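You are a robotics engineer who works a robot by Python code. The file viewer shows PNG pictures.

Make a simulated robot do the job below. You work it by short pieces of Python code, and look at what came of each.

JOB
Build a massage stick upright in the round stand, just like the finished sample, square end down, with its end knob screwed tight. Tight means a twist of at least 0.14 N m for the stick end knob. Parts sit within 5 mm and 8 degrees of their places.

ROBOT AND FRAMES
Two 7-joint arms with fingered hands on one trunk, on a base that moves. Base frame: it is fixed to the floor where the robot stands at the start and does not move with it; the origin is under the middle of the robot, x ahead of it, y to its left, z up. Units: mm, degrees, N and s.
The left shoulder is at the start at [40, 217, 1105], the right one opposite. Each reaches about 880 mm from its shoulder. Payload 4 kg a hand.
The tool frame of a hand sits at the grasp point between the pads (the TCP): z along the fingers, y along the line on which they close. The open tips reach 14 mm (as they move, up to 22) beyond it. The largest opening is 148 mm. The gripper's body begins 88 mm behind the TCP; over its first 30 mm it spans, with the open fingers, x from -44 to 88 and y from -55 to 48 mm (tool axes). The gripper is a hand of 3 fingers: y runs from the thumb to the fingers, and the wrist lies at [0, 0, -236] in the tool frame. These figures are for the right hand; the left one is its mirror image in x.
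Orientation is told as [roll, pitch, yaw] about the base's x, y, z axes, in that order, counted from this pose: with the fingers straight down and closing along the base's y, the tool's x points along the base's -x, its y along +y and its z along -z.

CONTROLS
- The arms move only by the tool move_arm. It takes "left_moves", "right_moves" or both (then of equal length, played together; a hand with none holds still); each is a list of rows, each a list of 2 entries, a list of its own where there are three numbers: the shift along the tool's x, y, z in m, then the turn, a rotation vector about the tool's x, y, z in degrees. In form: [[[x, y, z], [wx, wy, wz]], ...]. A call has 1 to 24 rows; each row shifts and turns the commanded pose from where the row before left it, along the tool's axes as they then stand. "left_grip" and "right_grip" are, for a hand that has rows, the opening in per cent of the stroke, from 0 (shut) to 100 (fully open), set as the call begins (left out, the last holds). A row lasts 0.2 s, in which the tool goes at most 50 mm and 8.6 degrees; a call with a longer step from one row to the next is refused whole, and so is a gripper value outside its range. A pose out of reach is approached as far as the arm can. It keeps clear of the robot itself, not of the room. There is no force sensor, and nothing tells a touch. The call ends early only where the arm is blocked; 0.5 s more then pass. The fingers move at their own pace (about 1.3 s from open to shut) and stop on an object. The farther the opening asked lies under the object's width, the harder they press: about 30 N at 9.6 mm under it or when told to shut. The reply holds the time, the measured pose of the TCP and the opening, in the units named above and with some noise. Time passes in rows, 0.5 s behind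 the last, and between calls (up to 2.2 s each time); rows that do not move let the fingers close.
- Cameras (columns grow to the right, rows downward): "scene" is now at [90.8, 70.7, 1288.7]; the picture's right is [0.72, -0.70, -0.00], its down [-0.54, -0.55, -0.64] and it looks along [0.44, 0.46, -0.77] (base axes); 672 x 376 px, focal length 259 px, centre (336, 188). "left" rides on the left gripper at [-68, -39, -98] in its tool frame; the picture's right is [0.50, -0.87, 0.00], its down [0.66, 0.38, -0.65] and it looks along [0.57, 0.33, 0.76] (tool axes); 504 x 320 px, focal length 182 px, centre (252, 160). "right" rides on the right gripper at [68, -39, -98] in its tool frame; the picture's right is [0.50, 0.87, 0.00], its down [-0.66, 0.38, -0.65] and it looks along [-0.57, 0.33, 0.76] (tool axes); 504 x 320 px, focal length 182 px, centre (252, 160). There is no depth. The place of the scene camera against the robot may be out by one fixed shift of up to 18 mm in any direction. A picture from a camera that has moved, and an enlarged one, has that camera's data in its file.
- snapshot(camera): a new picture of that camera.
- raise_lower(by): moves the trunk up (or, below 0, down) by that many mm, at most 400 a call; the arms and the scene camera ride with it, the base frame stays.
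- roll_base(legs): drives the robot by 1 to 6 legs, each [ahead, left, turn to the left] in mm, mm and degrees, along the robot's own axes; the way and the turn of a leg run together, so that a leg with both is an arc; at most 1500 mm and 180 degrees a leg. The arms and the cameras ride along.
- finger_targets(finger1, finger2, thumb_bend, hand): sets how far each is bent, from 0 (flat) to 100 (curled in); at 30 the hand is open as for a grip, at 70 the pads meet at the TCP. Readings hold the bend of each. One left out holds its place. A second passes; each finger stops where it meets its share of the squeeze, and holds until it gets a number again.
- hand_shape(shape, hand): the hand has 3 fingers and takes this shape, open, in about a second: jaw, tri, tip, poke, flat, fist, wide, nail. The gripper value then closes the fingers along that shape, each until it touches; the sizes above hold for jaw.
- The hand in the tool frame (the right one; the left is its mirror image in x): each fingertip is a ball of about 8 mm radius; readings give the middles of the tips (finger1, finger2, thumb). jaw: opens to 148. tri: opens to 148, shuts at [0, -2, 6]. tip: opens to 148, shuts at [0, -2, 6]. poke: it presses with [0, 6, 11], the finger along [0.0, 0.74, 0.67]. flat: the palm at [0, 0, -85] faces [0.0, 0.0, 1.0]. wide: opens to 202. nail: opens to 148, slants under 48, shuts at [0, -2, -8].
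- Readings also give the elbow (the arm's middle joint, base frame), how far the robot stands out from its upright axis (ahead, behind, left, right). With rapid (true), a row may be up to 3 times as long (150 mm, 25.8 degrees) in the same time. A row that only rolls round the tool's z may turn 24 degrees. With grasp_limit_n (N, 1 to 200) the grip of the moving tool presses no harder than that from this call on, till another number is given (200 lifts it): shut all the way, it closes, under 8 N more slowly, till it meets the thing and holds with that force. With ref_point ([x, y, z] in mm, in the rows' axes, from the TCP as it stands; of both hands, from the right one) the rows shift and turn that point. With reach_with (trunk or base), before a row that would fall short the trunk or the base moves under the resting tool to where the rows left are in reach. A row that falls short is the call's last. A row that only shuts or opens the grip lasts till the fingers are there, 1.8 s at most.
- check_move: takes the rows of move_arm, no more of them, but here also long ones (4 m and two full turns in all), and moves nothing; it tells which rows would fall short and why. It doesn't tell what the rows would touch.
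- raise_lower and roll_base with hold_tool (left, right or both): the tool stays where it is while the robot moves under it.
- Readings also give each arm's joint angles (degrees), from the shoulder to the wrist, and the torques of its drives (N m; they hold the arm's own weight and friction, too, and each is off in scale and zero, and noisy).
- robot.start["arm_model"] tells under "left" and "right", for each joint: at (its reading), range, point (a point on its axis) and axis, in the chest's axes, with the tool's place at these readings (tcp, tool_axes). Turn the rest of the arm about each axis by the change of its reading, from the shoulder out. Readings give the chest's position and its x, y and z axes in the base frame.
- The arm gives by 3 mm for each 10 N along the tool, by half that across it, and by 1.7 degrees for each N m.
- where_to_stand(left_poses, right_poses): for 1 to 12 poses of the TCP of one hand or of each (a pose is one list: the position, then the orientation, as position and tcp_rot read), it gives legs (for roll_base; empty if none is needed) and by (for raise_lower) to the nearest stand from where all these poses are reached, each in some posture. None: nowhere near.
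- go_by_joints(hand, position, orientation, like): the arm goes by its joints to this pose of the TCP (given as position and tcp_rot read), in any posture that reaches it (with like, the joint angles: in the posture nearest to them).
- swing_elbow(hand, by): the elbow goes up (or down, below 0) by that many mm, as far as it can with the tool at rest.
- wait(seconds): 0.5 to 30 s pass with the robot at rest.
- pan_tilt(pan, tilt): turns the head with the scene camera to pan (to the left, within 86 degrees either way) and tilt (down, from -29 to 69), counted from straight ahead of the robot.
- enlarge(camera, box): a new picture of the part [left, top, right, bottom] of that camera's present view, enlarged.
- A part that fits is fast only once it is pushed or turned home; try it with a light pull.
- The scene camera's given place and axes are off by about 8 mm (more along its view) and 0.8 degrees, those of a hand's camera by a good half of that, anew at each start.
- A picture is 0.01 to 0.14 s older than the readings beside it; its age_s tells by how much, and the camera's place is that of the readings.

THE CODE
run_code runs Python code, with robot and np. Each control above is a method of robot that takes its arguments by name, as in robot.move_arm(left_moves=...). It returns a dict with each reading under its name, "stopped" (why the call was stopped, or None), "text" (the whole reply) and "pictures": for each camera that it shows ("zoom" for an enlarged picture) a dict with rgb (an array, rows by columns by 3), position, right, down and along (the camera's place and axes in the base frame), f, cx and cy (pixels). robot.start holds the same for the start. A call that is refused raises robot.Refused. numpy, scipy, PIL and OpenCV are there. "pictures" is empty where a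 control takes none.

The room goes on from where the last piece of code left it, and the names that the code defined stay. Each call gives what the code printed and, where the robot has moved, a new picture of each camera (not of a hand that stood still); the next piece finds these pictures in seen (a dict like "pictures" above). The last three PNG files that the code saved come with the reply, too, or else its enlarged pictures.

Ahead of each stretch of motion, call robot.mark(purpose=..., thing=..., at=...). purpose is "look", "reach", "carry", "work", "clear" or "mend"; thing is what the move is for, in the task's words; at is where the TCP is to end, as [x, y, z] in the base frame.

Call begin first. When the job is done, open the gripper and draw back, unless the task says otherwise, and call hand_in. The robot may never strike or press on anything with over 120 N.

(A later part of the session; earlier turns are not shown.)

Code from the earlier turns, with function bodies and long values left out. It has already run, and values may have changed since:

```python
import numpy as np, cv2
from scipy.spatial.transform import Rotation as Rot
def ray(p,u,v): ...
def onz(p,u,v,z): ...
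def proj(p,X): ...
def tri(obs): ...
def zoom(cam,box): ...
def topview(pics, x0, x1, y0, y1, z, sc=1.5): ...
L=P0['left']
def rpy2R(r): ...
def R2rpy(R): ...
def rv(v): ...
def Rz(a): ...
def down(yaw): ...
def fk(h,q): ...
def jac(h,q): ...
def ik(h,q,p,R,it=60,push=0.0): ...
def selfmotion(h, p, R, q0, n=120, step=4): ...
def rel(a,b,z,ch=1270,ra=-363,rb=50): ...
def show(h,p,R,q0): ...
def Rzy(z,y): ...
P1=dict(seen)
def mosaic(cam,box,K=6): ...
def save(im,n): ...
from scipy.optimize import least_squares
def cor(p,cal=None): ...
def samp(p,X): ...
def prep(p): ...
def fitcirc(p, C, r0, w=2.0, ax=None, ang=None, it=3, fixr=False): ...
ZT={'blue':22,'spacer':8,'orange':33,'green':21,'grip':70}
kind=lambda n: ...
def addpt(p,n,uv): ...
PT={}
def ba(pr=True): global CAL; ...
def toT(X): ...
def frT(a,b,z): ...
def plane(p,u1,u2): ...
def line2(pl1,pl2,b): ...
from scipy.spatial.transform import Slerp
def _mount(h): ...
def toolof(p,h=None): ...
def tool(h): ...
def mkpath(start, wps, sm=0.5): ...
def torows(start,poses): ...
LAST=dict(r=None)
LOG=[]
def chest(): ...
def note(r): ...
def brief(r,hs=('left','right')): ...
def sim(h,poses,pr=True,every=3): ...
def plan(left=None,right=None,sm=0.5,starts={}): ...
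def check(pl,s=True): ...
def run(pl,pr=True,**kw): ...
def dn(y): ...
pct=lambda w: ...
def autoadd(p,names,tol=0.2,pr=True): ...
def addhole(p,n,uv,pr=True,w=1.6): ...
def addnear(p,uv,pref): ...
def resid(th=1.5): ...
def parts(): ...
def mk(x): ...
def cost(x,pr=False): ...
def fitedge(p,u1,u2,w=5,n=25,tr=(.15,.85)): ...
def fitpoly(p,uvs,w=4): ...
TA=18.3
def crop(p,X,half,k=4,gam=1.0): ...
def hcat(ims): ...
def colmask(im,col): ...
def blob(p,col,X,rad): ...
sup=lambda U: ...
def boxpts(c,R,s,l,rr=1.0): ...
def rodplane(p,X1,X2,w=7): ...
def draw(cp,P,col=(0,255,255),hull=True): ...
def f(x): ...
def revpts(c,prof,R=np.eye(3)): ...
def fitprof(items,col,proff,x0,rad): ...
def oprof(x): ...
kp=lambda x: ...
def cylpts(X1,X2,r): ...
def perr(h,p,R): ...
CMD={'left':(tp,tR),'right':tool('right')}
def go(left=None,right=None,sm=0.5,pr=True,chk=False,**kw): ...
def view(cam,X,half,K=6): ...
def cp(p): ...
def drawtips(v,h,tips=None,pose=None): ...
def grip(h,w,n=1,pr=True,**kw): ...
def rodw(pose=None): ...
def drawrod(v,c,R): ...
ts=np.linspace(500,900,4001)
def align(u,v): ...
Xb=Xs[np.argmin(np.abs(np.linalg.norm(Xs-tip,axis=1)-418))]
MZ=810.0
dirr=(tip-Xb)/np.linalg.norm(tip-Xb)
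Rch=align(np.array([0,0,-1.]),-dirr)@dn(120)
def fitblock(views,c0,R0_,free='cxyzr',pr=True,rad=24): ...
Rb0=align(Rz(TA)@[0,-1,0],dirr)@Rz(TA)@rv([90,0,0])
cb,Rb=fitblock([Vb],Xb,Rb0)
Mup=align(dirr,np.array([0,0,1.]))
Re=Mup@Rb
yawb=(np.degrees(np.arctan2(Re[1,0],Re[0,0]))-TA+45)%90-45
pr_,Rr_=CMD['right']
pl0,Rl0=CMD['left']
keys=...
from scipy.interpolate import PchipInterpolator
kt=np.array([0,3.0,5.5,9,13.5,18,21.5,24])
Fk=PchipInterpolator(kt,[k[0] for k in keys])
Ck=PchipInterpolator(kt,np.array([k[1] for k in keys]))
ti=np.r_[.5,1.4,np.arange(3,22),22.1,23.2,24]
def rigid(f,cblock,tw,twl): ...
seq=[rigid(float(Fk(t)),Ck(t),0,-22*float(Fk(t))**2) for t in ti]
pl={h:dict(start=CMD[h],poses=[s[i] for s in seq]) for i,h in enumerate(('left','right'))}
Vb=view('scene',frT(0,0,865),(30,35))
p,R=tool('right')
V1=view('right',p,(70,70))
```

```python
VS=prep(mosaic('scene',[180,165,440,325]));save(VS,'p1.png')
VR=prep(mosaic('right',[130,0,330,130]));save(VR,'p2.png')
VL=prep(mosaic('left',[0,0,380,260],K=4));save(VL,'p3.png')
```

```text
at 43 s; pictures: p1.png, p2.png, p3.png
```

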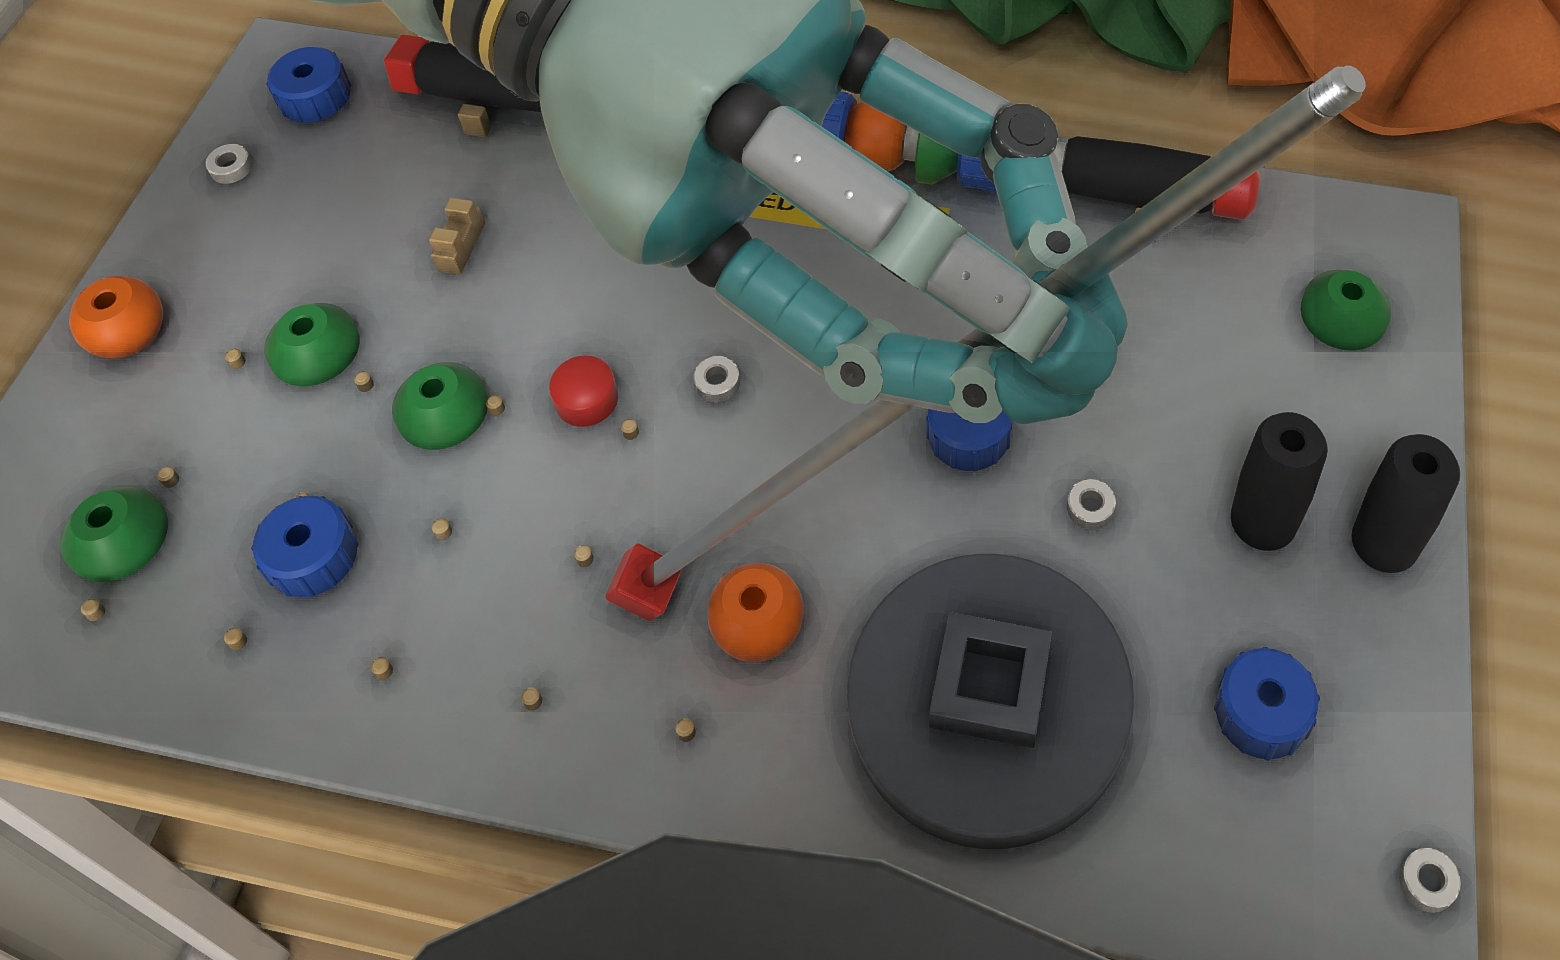

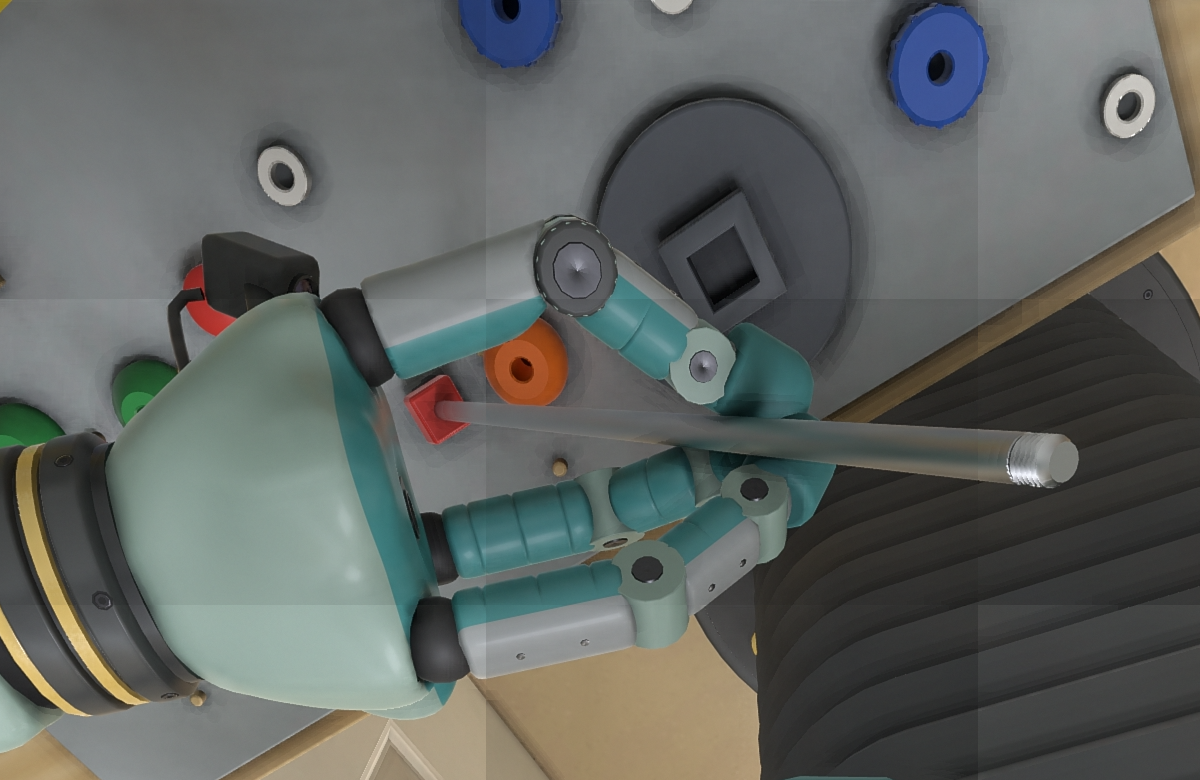

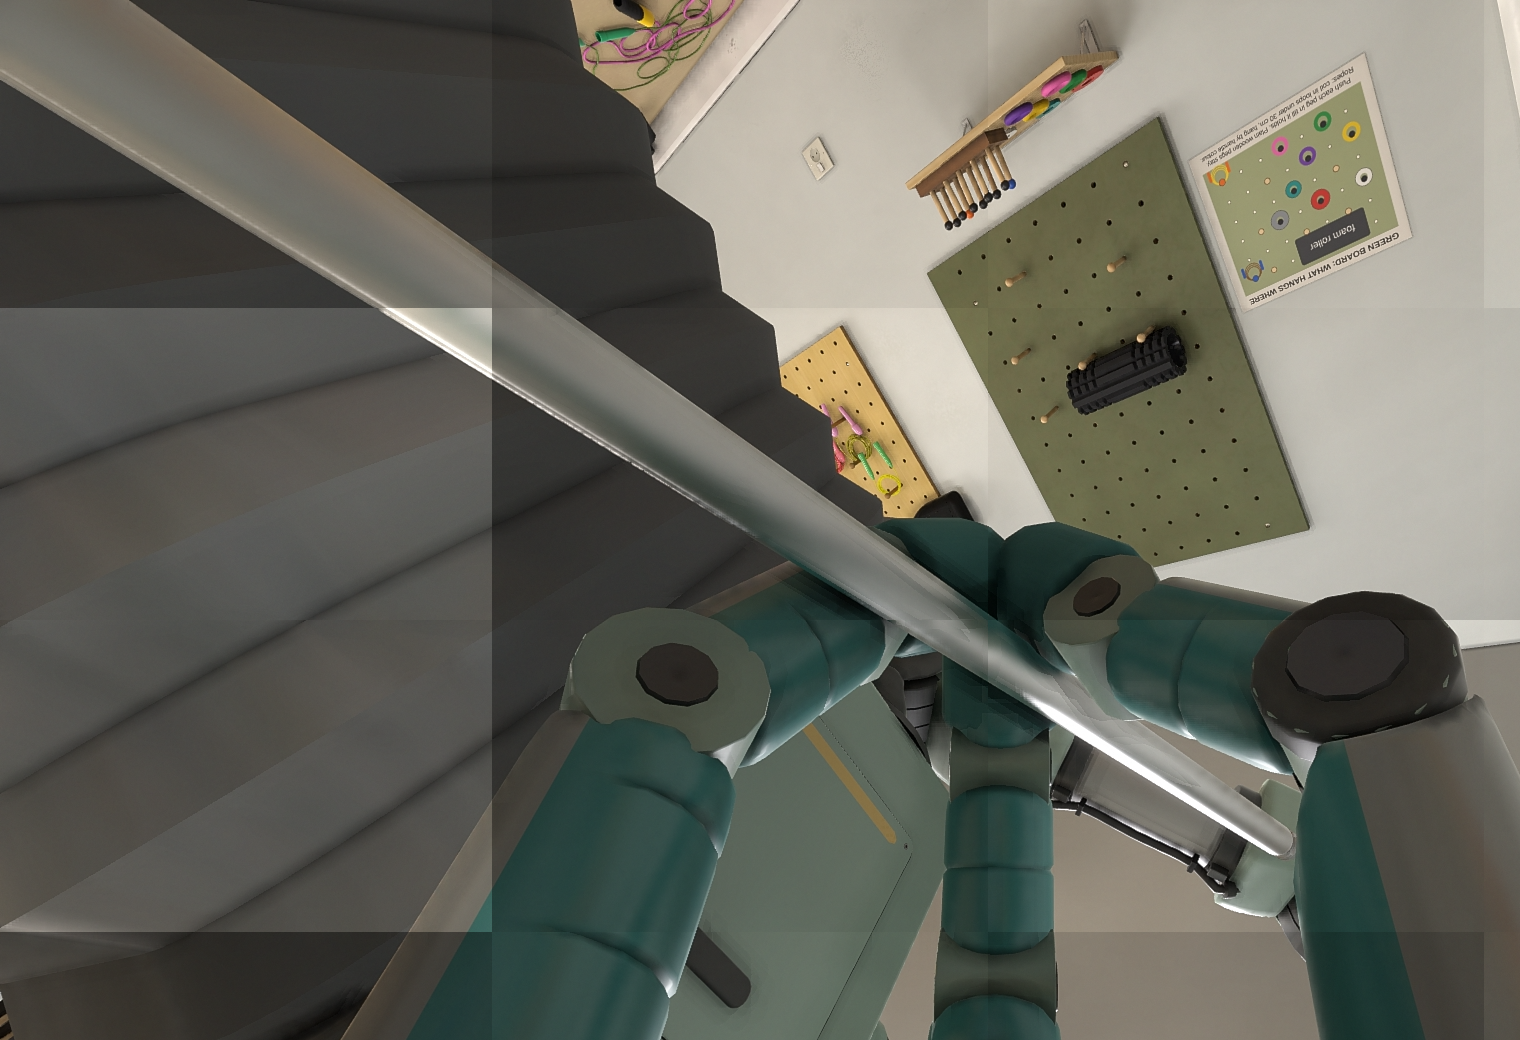

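```python
tip,e=tri([(cor(VS),1352,79),(cor(VR),1064,463)]);print('tip',toT(tip),e)
Xb,e=tri([(cor(VS),643,582),(cor(VR),436,409)]);print('block',toT(Xb),e,np.linalg.norm(tip-Xb))
dirr=(tip-Xb)/np.linalg.norm(tip-Xb);print(Rz(-TA)@dirr*100)
Rb0=align(np.array([0,0,1.]),dirr)@Rz(TA)
cb,Rb=fitblock([VS,VR],Xb,Rb0,rad=20)
p,R=tool('left');a,b=R.T@(cb-p),R.T@(tip-p);print(a,b,a+(b-a)*(-a[0]/(b-a)[0]))
for L_ in LOG[-9:]: print(L_['t'],L_['left_grip_width'],L_['left_bend'],L_['left_fingertips'],'|',L_['right_grip_width'],L_['right_bend'],L_['right_fingertips'])
im=autoadd(VS,[n for n in PT if kind(n) in ZT and n!='blue2'])
```

```text
tip [  -4.5  -61.7 1187.6] [0.6 0.6]
block [ 15.3 144.  824. ] [1. 1.] 418.19784231953986
[ -4.7 -49.2  86.9]
block [14.01, 143.06, 824.84] roll -9.55 res 1.13
[-279.5   35.9  -83.3] [120.8 -19.4  19.5] [  0.   -2.7 -11.5]
23.3 3.8 [69.0, 69.0, 67.0] [[-7.4, 5.3, 6.9], [7.7, 4.7, 6.8], [-0.6, -15.3, 5.3]] | 54.3 [56.0, 56.0, 55.0] [[30.1, 17.8, 6.0], [-30.3, 16.9, 5.6], [-0.1, -34.8, 6.4]]
25.2 0.0 [71.0, 71.0, 72.0] [[-4.2, 3.8, 6.1], [4.8, 2.1, 6.0], [0.3, -5.3, 5.5]] | 54.3 [56.0, 56.0, 55.0] [[30.1, 17.8, 6.0], [-30.3, 16.9, 5.6], [-0.1, -34.8, 6.4]]
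27.1 35.5 [60.0, 60.0, 61.0] [[-21.8, 13.3, 5.8], [22.0, 13.6, 6.4], [-0.2, -26.0, 6.0]] | 54.3 [56.0, 56.0, 55.0] [[30.1, 17.8, 6.0], [-30.3, 16.9, 5.6], [-0.1, -34.8, 6.4]]
28.8 6.0 [69.0, 69.0, 66.0] [[-7.5, 6.3, 7.4], [8.9, 5.6, 6.9], [-0.4, -14.9, 5.2]] | 54.3 [56.0, 56.0, 55.0] [[30.1, 17.8, 6.0], [-30.3, 16.9, 5.6], [-0.1, -34.8, 6.4]]
30.6 4.5 [72.0, 72.0, 68.0] [[-3.4, 1.2, 4.7], [5.0, 1.8, 4.4], [0.3, -7.5, 2.5]] | 54.3 [56.0, 56.0, 55.0] [[30.1, 17.8, 6.0], [-30.3, 16.9, 5.6], [-0.1, -34.8, 6.4]]
33.8 4.5 [72.0, 72.0, 68.0] [[-3.4, 1.2, 4.7], [5.0, 1.8, 4.4], [0.3, -7.5, 2.5]] | 40.9 [60.0, 59.0, 59.0] [[24.3, 13.9, 5.3], [-24.3, 13.3, 4.9], [0.7, -27.4, 5.9]]
35.7 4.5 [72.0, 72.0, 68.0] [[-3.4, 1.2, 4.7], [5.0, 1.8, 4.4], [0.3, -7.5, 2.5]] | 40.9 [60.0, 59.0, 59.0] [[24.3, 13.9, 5.3], [-24.3, 13.3, 4.9], [0.7, -27.4, 5.9]]
38.0 4.6 [72.0, 72.0, 68.0] [[-3.4, 1.2, 4.7], [5.0, 1.8, 4.4], [0.3, -7.5, 2.5]] | 6.6 [66.0, 70.0, 68.0] [[13.2, 6.7, 5.7], [-6.8, 3.7, 5.5], [-0.3, -11.3, 6.3]]
43.4 4.2 [71.0, 71.0, 68.0] [[-5.3, 0.5, 5.1], [6.1, 1.3, 5.3], [-0.3, -7.9, 4.2]] | 0.1 [70.0, 72.0, 70.0] [[7.8, 4.0, 6.2], [-2.8, 3.0, 5.0], [0.3, -4.3, 6.4]]
blue1 [ 0. -0.  0.] 4.58 0.1 True
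blue3 [ 0.1 -0.   0. ] 4.46 0.09 True
blue4 [0.1 0.2 0. ] 4.33 0.16 True
green1 [-0.   0.1  0. ] 4.42 0.09 True
green2 [0.1 0.  0. ] 4.42 0.08 True
green3 [ 0.  -0.1  0. ] 4.39 0.09 True
green4 [0.1 0.  0. ] 4.45 0.08 True
grip1 [0. 0. 0.] 4.51 0.07 True
grip2 [0.  0.1 0. ] 4.52 0.06 True
orange1 [0. 0. 0.] 4.57 0.09 True
orange2 [ 0.1 -0.1  0. ] 4.39 0.1 True
spacer1 [-0. -0.  0.] 4.49 0.07 True
spacer2 [ 0. -0.  0.] 4.52 0.07 True
spacer3 [0. 0. 0.] 4.48 0.11 True
spacer4 [-0.   0.1  0. ] 4.39 0.11 True
at 43 s; pictures: none, as the robot has not moved
```

```python
print(perr('right',*CMD['right']))
Rch=align(np.array([0,0,-1.]),-dirr)@dn(120)
robot.mark(purpose='mend',thing='massage stick rod',at=(tip-40*dirr).tolist())
r=note(robot.hand_shape(shape='tri',hand='right'));brief(r,['right']);print(perr('right',*CMD['right']))
CMD['right']=tool('right')
r=go(right=[(tip+45*dirr,Rch,25,6),(tip+15*dirr,Rch,15)],right_grip=pct(30))
p,R=tool('right');V1=view('right',p,(70,70));v=cp(V1);draw(v,cylpts(tip,cb,4));drawtips(v,'right')
print('tip in tool',R.T@(tip-p),'block',R.T@(cb-p))
V2=view('scene',tip,(45,35));w=cp(V2);draw(w,cylpts(tip,cb,4));drawtips(w,'right');save(hcat([v,w]),'p1.png')
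```

```text
([0.3, -3.72, 1.37], [0.39, -0.18, 0.04])
t 44.3 stopped None chest z 1231.7
  right T [  -1.3   -4.  1271.9] rot [-0.5, -0.2, 138.3] w 142.8 q [132.  -1. -89.  86. -86. 113.  10.] elbowT [ -92.  -270.5 1475.1]
     tips [[63.4, 37.1, 9.1], [-63.9, 37.2, 8.7], [0.3, -75.2, 8.3]] tq [16.75, 4.69, 5.06, -4.92, -0.02, 0.05, 0.03]
([0.21, -3.34, 1.28], [0.42, -0.19, 0.05])
t 47.0 stopped None chest z 1233.6
  right T [  -8.5  -68.  1199.9] rot [-18.2, -23.8, 141.9] w 29.1 q [109.  26. -78. 118. -89.  83.  31.] elbowT [ -74.7 -452.3 1348.9]
     tips [[18.2, 9.7, 5.3], [-17.7, 10.7, 5.5], [-0.8, -22.4, 5.9]] tq [18.23, -2.39, 6.3, -2.09, -0.04, -0.54, -0.03]
   right err ([-0.21, 2.03, -0.19], [0.0, 0.01, -0.11])
tip in tool [ 1.6  0.6 13.8] block [  1.1   2.2 430.8]
at 47 s; pictures: scene, right, p1.png
```

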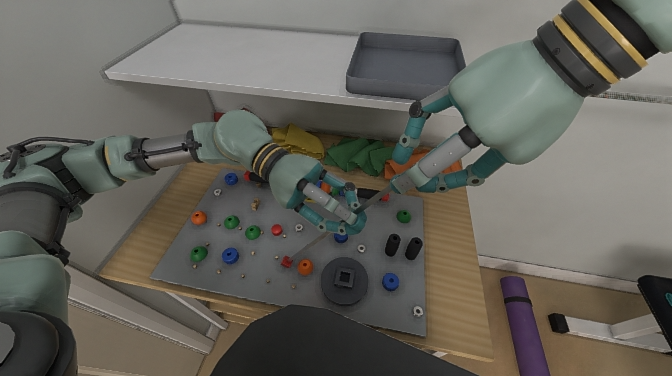

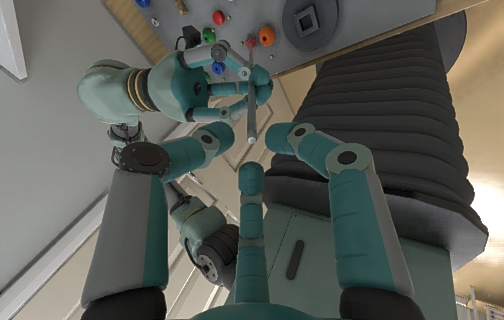

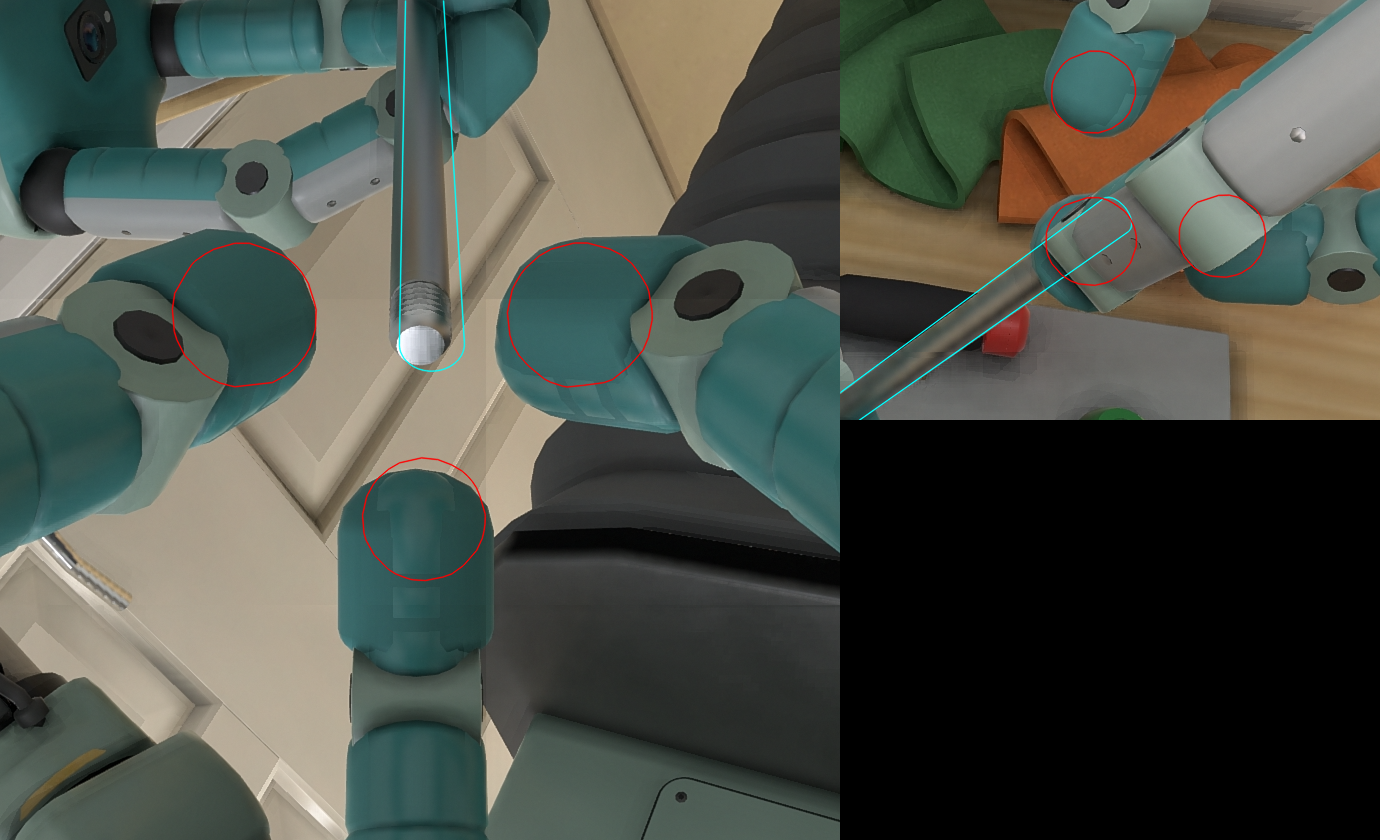

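```python
tip,e=tri([(cor(VS),1352,79),(cor(VR),1064,463),(cor(V1),421,346),(cor(V1),421,346)]);print(toT(tip),e,R.T@(tip-p))
dirr=(tip-cb)/np.linalg.norm(tip-cb)
def rebase(h): CMD[h]=tool(h)
rebase('right')
Rch=align(np.array([0,0,-1.]),-dirr)@dn(120)
r=go(right=[(tip-40*dirr,Rch,16)],pr=False)
p,R=tool('right');print('rod in tool at z=6',R.T@(tip-46*dirr-p))
r=grip('right',0)
V1=view('right',p,(70,70));v=cp(V1);draw(v,cylpts(tip,cb,4));drawtips(v,'right');save(v,'p1.png')
```

```text
[  -4.1  -61.2 1188.3] [1.2 0.2 0.5 0.5] [ 1.1 -0.1 13.5]
rod in tool at z=6 [-0.6 -2.3  6.5]
t 50.5 stopped None chest z 1233.6
  right T [  -3.7  -43.1 1151.7] rot [-18.0, -23.7, 142.1] w 3.4 q [104.  23. -81. 120. -96.  78.  37.] elbowT [ -56.7 -434.3 1325.6]
     tips [[6.4, 4.8, 5.4], [-5.8, 4.5, 5.0], [0.0, -9.1, 6.1]] tq [19.26, -1.12, 6.52, -1.76, -0.09, -0.41, 0.01]
   err ([-0.19, -0.66, -1.17], [0.12, -0.08, -0.13]) bend [70.0, 71.0, 69.0]
at 50 s; pictures: scene, right, p1.png
```

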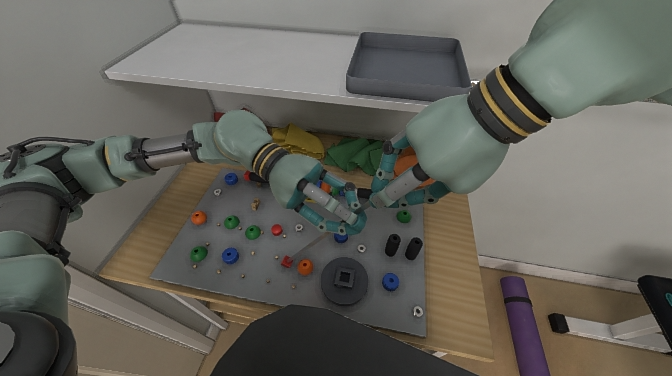

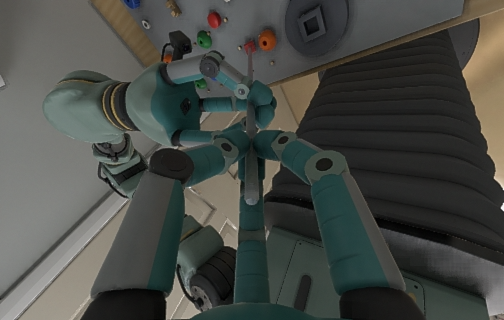

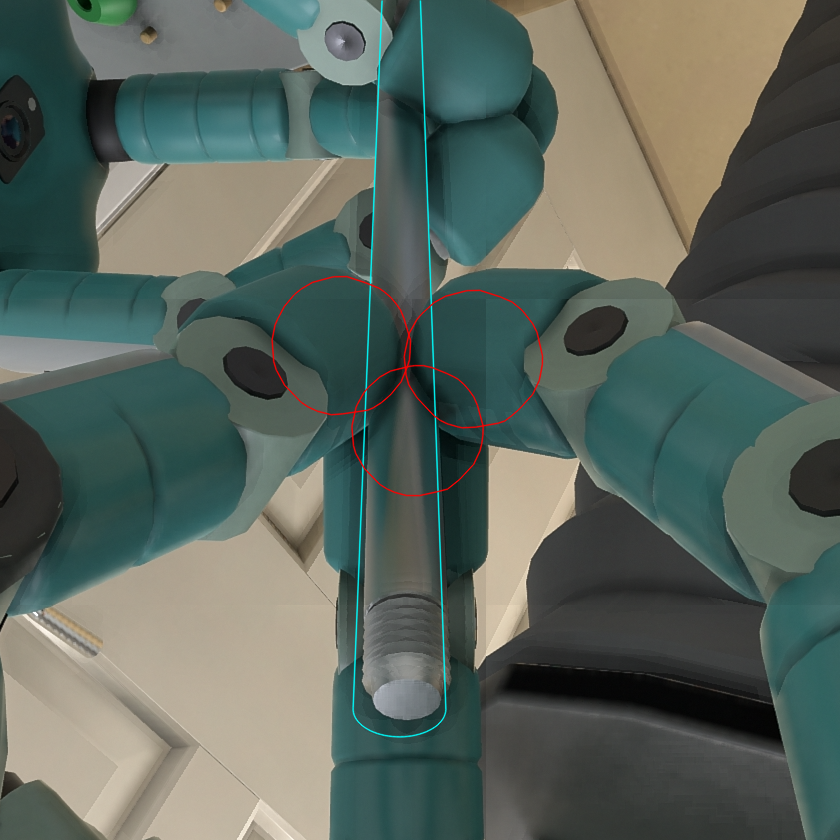

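```python
robot.mark(purpose='carry',thing='massage stick rod',at=frT(0,0,1251).tolist())
r=go(right=[(tip-25*dirr,Rch,8)])
V1b=view('right',tool('right')[0],(70,70))
Vb=view('scene',cb,(25,25));w=cp(Vb);draw(w,boxpts(cb+15*dirr,Rb,22.1,16,2.2))
save(hcat([V1['rgb'][300:,250:600],V1b['rgb'][300:,250:600],w]),'p1.png')
```

```text
t 51.9 stopped None chest z 1233.6
  right T [  -3.5  -50.5 1166.1] rot [-18.0, -23.7, 142.1] w 2.5 q [105.  24. -80. 120. -94.  80.  35.] elbowT [ -62.9 -440.7 1328.4]
     tips [[6.4, 4.8, 5.4], [-5.8, 4.5, 5.0], [0.0, -9.1, 6.1]] tq [20.97, 0.44, 6.65, -2.41, 0.06, -0.04, 0.0]
   right err ([-0.96, -1.0, -0.52], [0.11, -0.06, -0.11])
at 52 s; pictures: scene, right, p1.png
```

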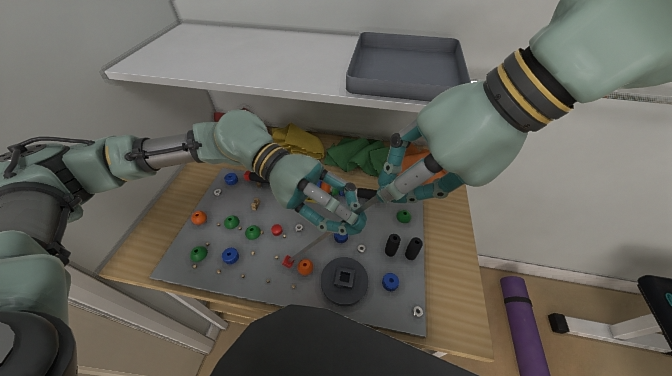

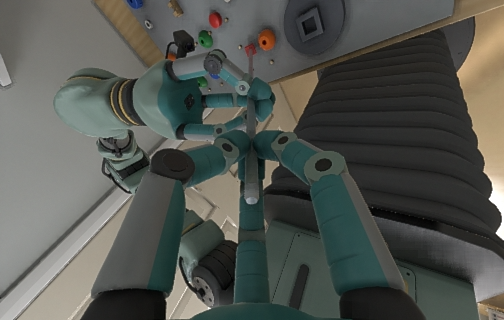

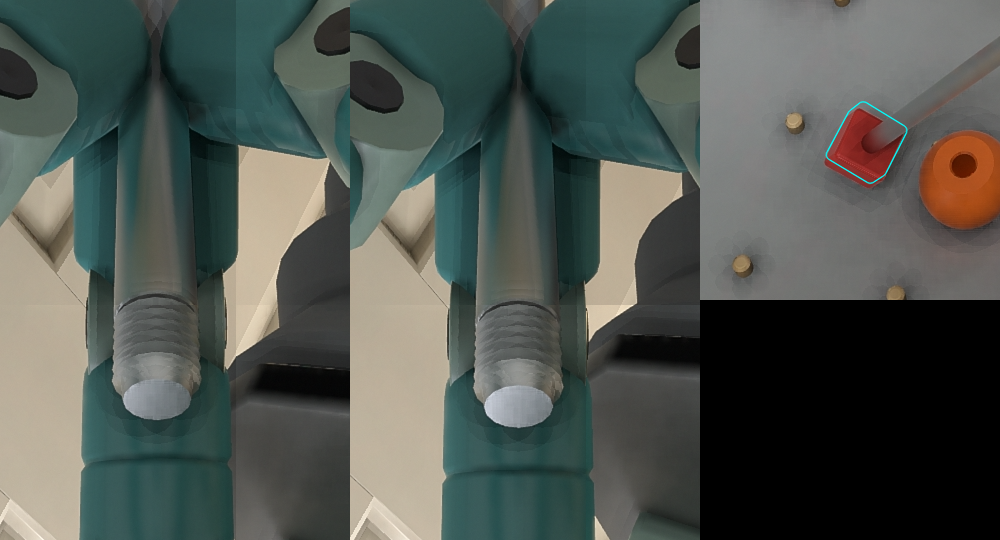

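```python
Vr=view('right',cb+15*dirr,(20,20))
cb2,Rb2=fitblock([Vb,Vr],cb+15*dirr,Rb,rad=19)
ims=[crop(v,cb2,60,4) for v in(Vb,Vr)]
for v in ims: draw(v,boxpts(cb2,Rb2,22.1,16,2.2))
save(hcat(ims),'p1.png')
Mup=align(dirr,np.array([0,0,1.]));Re=Mup@Rb2
yawb=(np.degrees(np.arctan2(Re[1,0],Re[0,0]))-TA+45)%90-45;print('block yaw upright',yawb,R2rpy(Mup@Rch)-[0,0,TA])
pl_,Rl_=tool('left');p0=CMD['right'][0]
PL=cb2+dirr*((pl_-cb2)@dirr);print(toT(PL),Rl_.T@(PL-pl_),np.linalg.norm(p0-PL))
def st(f,dist):
    M=Slerp([0,1],Rot.from_matrix([np.eye(3),Mup]))(f).as_matrix();d=M@dirr
    return PL+(frT(0,0,PL[2])-PL)*f+d*dist,rv(-d*yawb*f)@M@Rch
d0=np.linalg.norm(p0-PL);d1=1238-PL[2]
wp=[(*st(0,d0+38),14),(*st(.3,d0+52),14,3),(*st(.65,d1+8),14,3),(*st(1,d1),14,3)]
for w in wp: print(toT(w[0]),'block',toT(w[0]+w[1][:,2]*378))
go(right=wp,chk=True);
```

```text
block [9.0, 135.15, 842.77] roll 6.43 res 1.04
block yaw upright -3.065424378295802 [  0.   0. 120.]
[  -2.9    1.  1081.5] [  3.2   1.5 -11.7] 98.64794806193515
[  -8.8  -65.9 1200.5] block [  7.6 119.1 871.2]
[  -6.7  -52.1 1222.5] block [  5.   80.4 868.6]
[  -3.6  -29.  1243.3] block [  2.4  38.4 871.4]
[   0.    0. 1238.] block [  0.   0. 860.]
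rows 16
every row is in reach
right fingertips at the last pose, as now bent (base frame): [[349.0, 297.0, 1232.0], [339.0, 306.0, 1233.0], [352.0, 312.0, 1232.0]]
right
   0 [  -3.4  -50.2 1168.9] q [105.  24. -80. 118. -93.  80.  34.] elb [ -60. -438. 1330.] wr [ -14. -166. 1374.] e 0.0
   3 [  -7.8  -62.5 1197.2] q [108.  25. -78. 117. -90.  83.  31.] elb [ -71. -444. 1348.] wr [ -18. -176. 1404.] e 0.0
   6 [  -6.9  -53.3 1219.8] q [115.  19. -80. 111. -88.  91.  27.] elb [ -68. -409. 1388.] wr [ -15. -140. 1439.] e 0.0
   9 [  -4.5  -35.5 1237.3] q [121.  11. -83. 102. -87.  98.  21.] elb [ -69. -359. 1425.] wr [  -9.  -89. 1467.] e 0.0
   12 [  -1.7  -13.7 1240.5] q [126.   3. -87.  94. -87. 105.  15.] elb [ -71. -304. 1449.] wr [  -3.  -34. 1475.] e 0.0
   15 [   0.    0. 1238.] q [128.  -2. -90.  89. -87. 109.  12.] elb [ -74. -269. 1458.] wr [  -0.    0. 1474.] e 0.0
at 52 s; pictures: scene, p1.png
```

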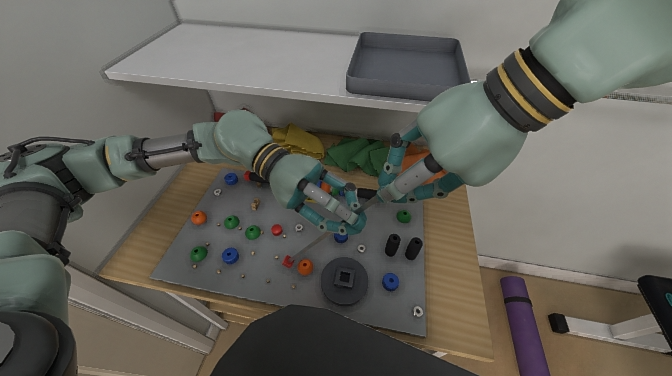

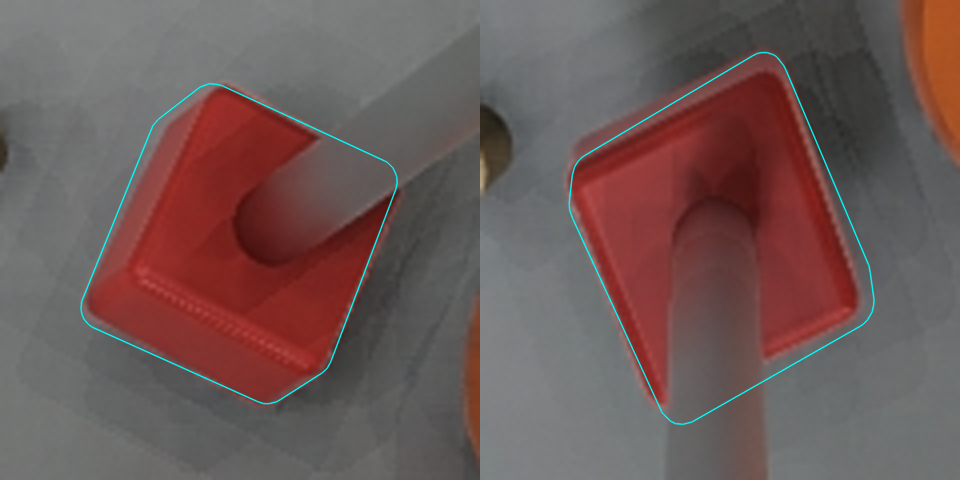

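```python
r=go(right=wp)
Vb=view('scene',frT(0,0,850),(25,28));V1b=view('right',tool('right')[0],(70,70));Vr=view('right',frT(0,0,850),(25,25))
save(hcat([crop(Vb,(150,168),140,2),V1b['rgb'][200:,250:600],crop(Vr,(150,150),140,2)]),'p1.png')
```

```text
t 55.5 stopped None chest z 1232.7
  right T [  -1.4   -1.4 1237.4] rot [0.3, 0.1, 141.4] w 1.2 q [128.  -1. -89.  90. -87. 109.  12.] elbowT [ -77.1 -271.6 1458.7]
     tips [[-5.6, 6.7, 1.1], [-3.6, -3.2, 0.5], [0.1, -7.1, 3.2]] tq [18.28, 3.42, 5.37, -4.91, 0.07, 0.19, -0.05]
   right err ([0.63, -2.34, -0.84], [-0.24, 0.09, -0.02])
at 55 s; pictures: scene, right, p1.png
```

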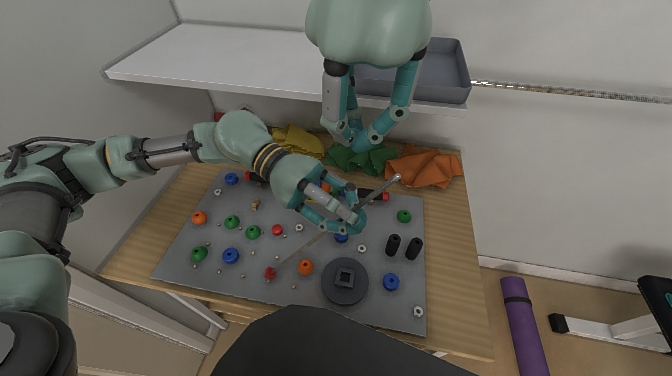

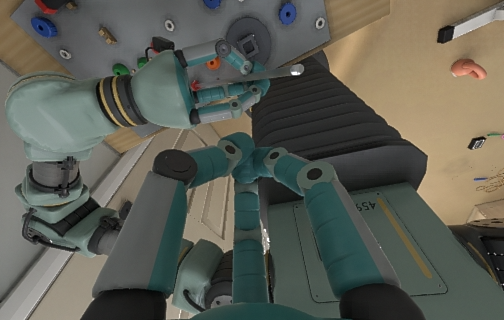

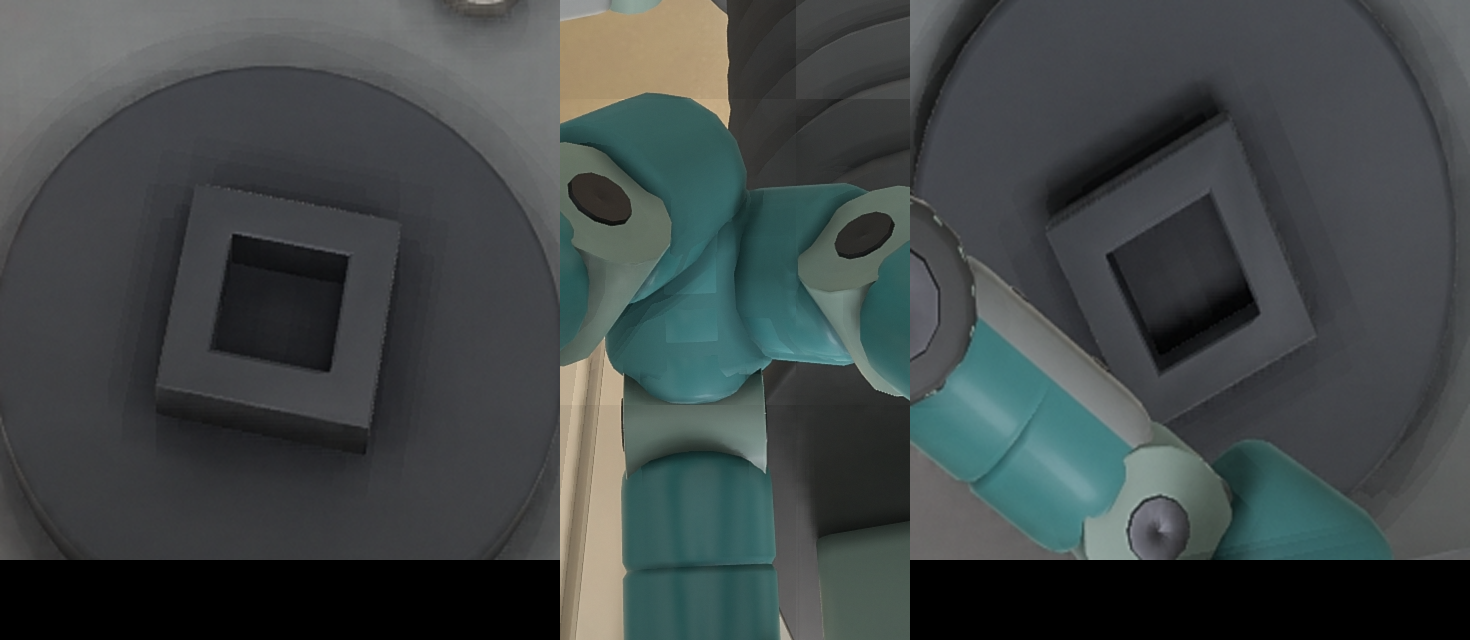

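```python
VS=prep(mosaic('scene',[180,160,440,320]));save(VS,'p1.png')
VR=prep(mosaic('right',[130,0,330,130]));save(VR,'p2.png')
VL=prep(mosaic('left',[100,50,350,250],K=5));save(VL,'p3.png')
r=LAST['r'];print(r['left_grip_width'],r['left_bend'],r['left_fingertips'],r['left_joint torques'],r['right_bend']);print(perr('left',*CMD['left']))
```

```text
2.8 [72.0, 72.0, 68.0] [[-4.2, 1.7, 5.3], [4.7, 0.3, 4.8], [0.3, -7.0, 2.3]] [10.73, 5.65, 6.42, 1.78, 0.55, -0.02, -0.04] [75.0, 74.0, 69.0]
([0.68, 0.63, -0.87], [0.18, 0.14, 0.04])
at 55 s; pictures: p1.png, p2.png, p3.png
```

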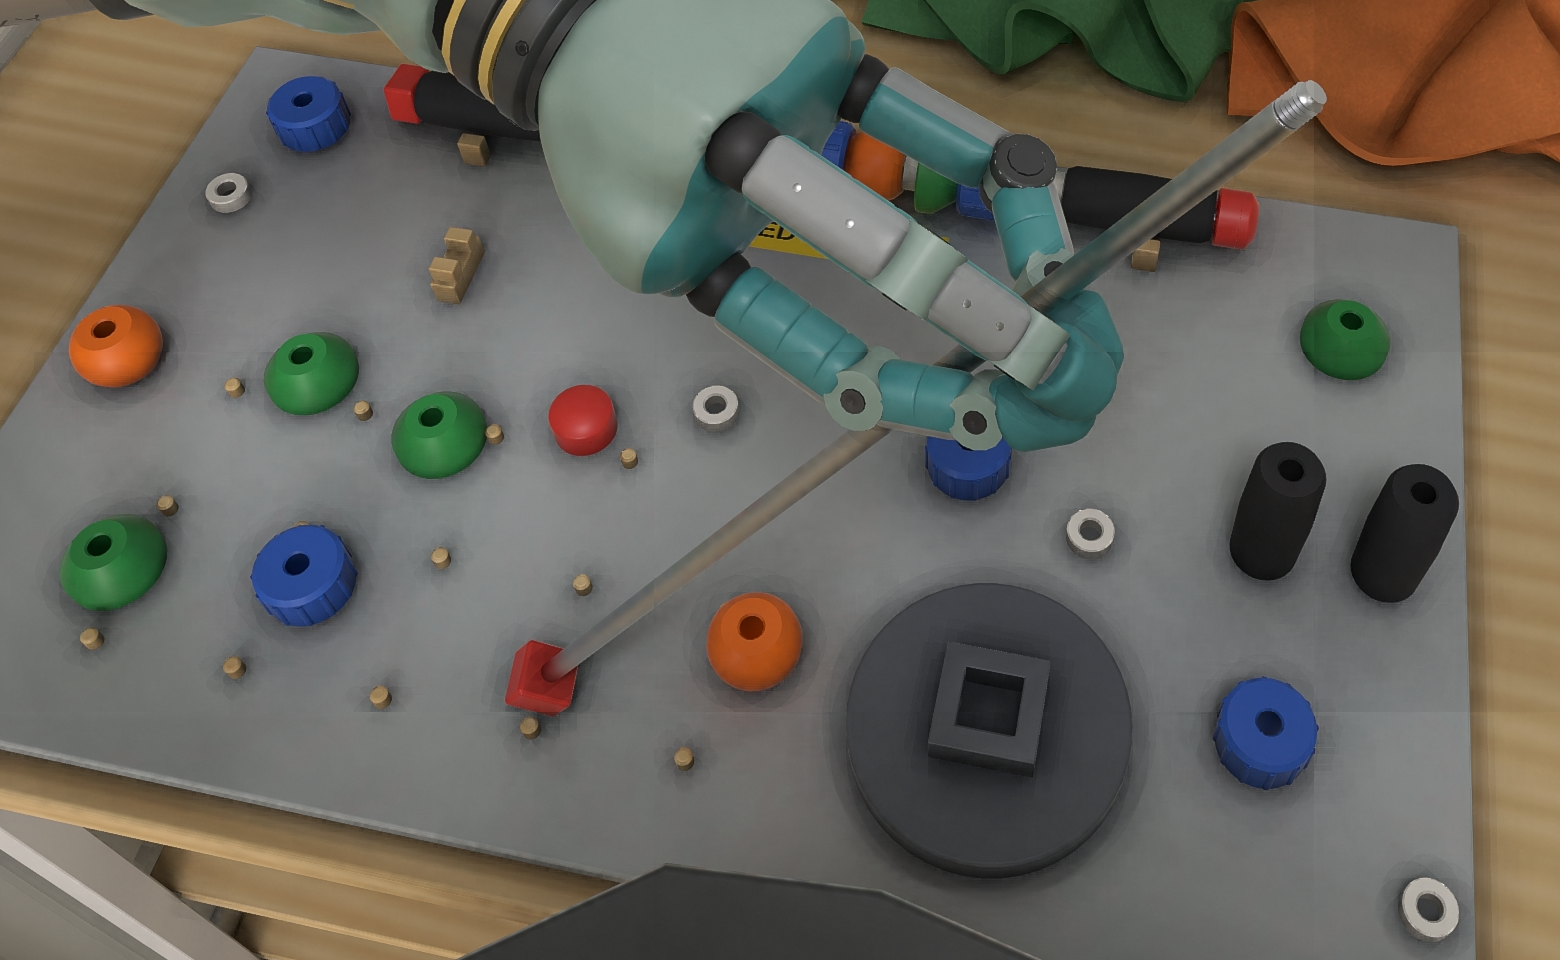

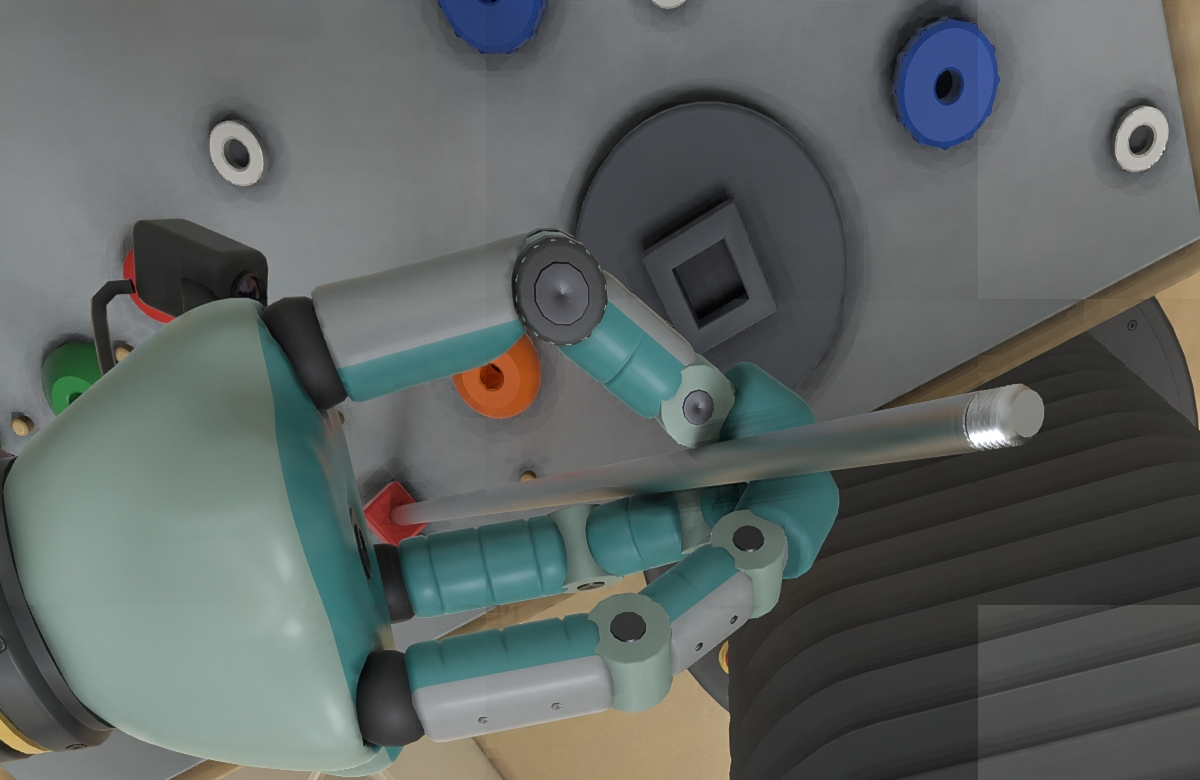

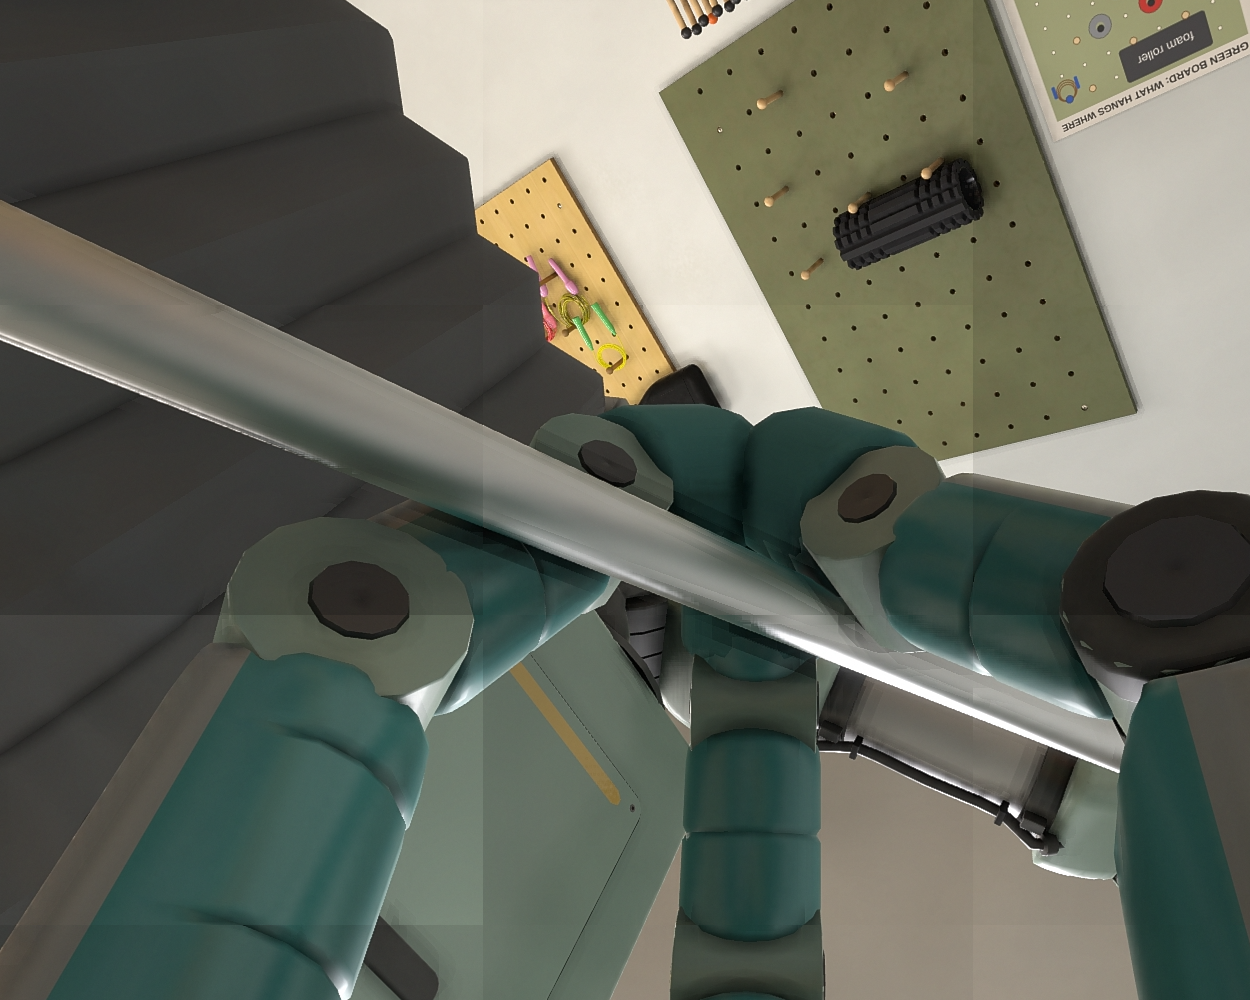

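```python
tip,e=tri([(cor(VS),1315,93),(cor(VR),1028,413)]);print('tip',toT(tip),e)
Xb,e=tri([(cor(VS),541,679),(cor(VR),394,514)]);print('block',toT(Xb),e,np.linalg.norm(tip-Xb))
o,d=ray(cor(VS),541,679);Xs=o+ts[:,None]*d;Xb=Xs[np.argmin(np.abs(np.linalg.norm(Xs-tip,axis=1)-418))];print(toT(Xb))
dirr=(tip-Xb)/np.linalg.norm(tip-Xb);print(Rz(-TA)@dirr*100)
def colmask(im,col):
    f=im.astype(np.float32)+4;r,g,b=f[...,0],f[...,1],f[...,2]
    if col=='red': s=(r-np.maximum(g,b))/r;m=(s>.27)&(g-b<.13*r)
    if col=='orange': m=((r-b)/r>.5)&(r>g*1.35)
    if col=='green': m=(g-np.maximum(r,b))/g>.2
    if col=='blue': m=(b-np.maximum(r,g))/b>.25
    if col=='black': m=f.max(-1)<52
    return m
Rb0=align(np.array([0,0,1.]),dirr)@Rz(TA)
cb,Rb=fitblock([VS],Xb,Rb0,rad=20)
v=crop(VS,cb,70,5);draw(v,boxpts(cb,Rb,22.1,16,2.2));save(v,'p1.png')
p,R=tool('left');a,b=R.T@(Xb-p),R.T@(tip-p);print(a,b,a+(b-a)*(-a[0]/(b-a)[0]))
PEG=[toT(onz(cor(VS),*uv,MZ+5)) for uv in[(234,386),(362,409),(494,432),(628,457),(167,504),(440,556),(582,584),(91,638),(233,667),(380,696),(529,727),(684,758)]];print(np.round(PEG))
im=autoadd(VS,[n for n in PT if kind(n) in ZT and n!='blue2'],pr=False);resid(1.0)
```

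```text
tip [  14.4  -56.5 1171. ] [0.8 0.8]
block [-17.4 174.8 820.6] [0.3 0.3] 421.11860034049306
[-18.5 173.5 823.6]
[  7.9 -55.   83.1]
block [-19.11, 171.94, 826.3] roll 8.74 res 0.17
[-285.1   77.5  -97.3] [102.2 -35.2  12.1] [  0.   -5.4 -16.7]
[[ 85. 359. 815.]
 [ 85. 297. 815.]
 [ 86. 236. 815.]
 [ 85. 174. 815.]
 [ 26. 359. 815.]
 [ 26. 236. 815.]
 [ 25. 174. 815.]
 [-34. 359. 815.]
 [-34. 297. 815.]
 [-34. 236. 815.]
 [-34. 174. 815.]
 [-34. 112. 815.]]
 res scene lab2 [-0.6  1.5]
 res scene lab3 [-1.3  1. ]
 res right lab3 [-0.3 -1.3]
 res right blue3 [-1.2 -0.5]
 res right orange2 [-0.1 -1.2]
 res right lab3 [-1.1 -1.2]
 res left lab3 [-1.5  0.4]
 res right lab4 [-1.1  0.6]
 res scene blue1 [1.9 0.4]
 res scene blue3 [1.  1.1]
 res scene green1 [1.3 0.1]
 res scene green2 [1.  1.1]
 res scene green4 [0.9 1.3]
 res scene grip1 [1.7 0.3]
 res scene grip2 [1.8 0.4]
 res scene orange1 [1.5 0.8]
 res scene spacer1 [1.9 0.1]
 res scene spacer2 [1.3 0.7]
 res scene spacer3 [1.2 0.5]
at 55 s; pictures: p1.png
```

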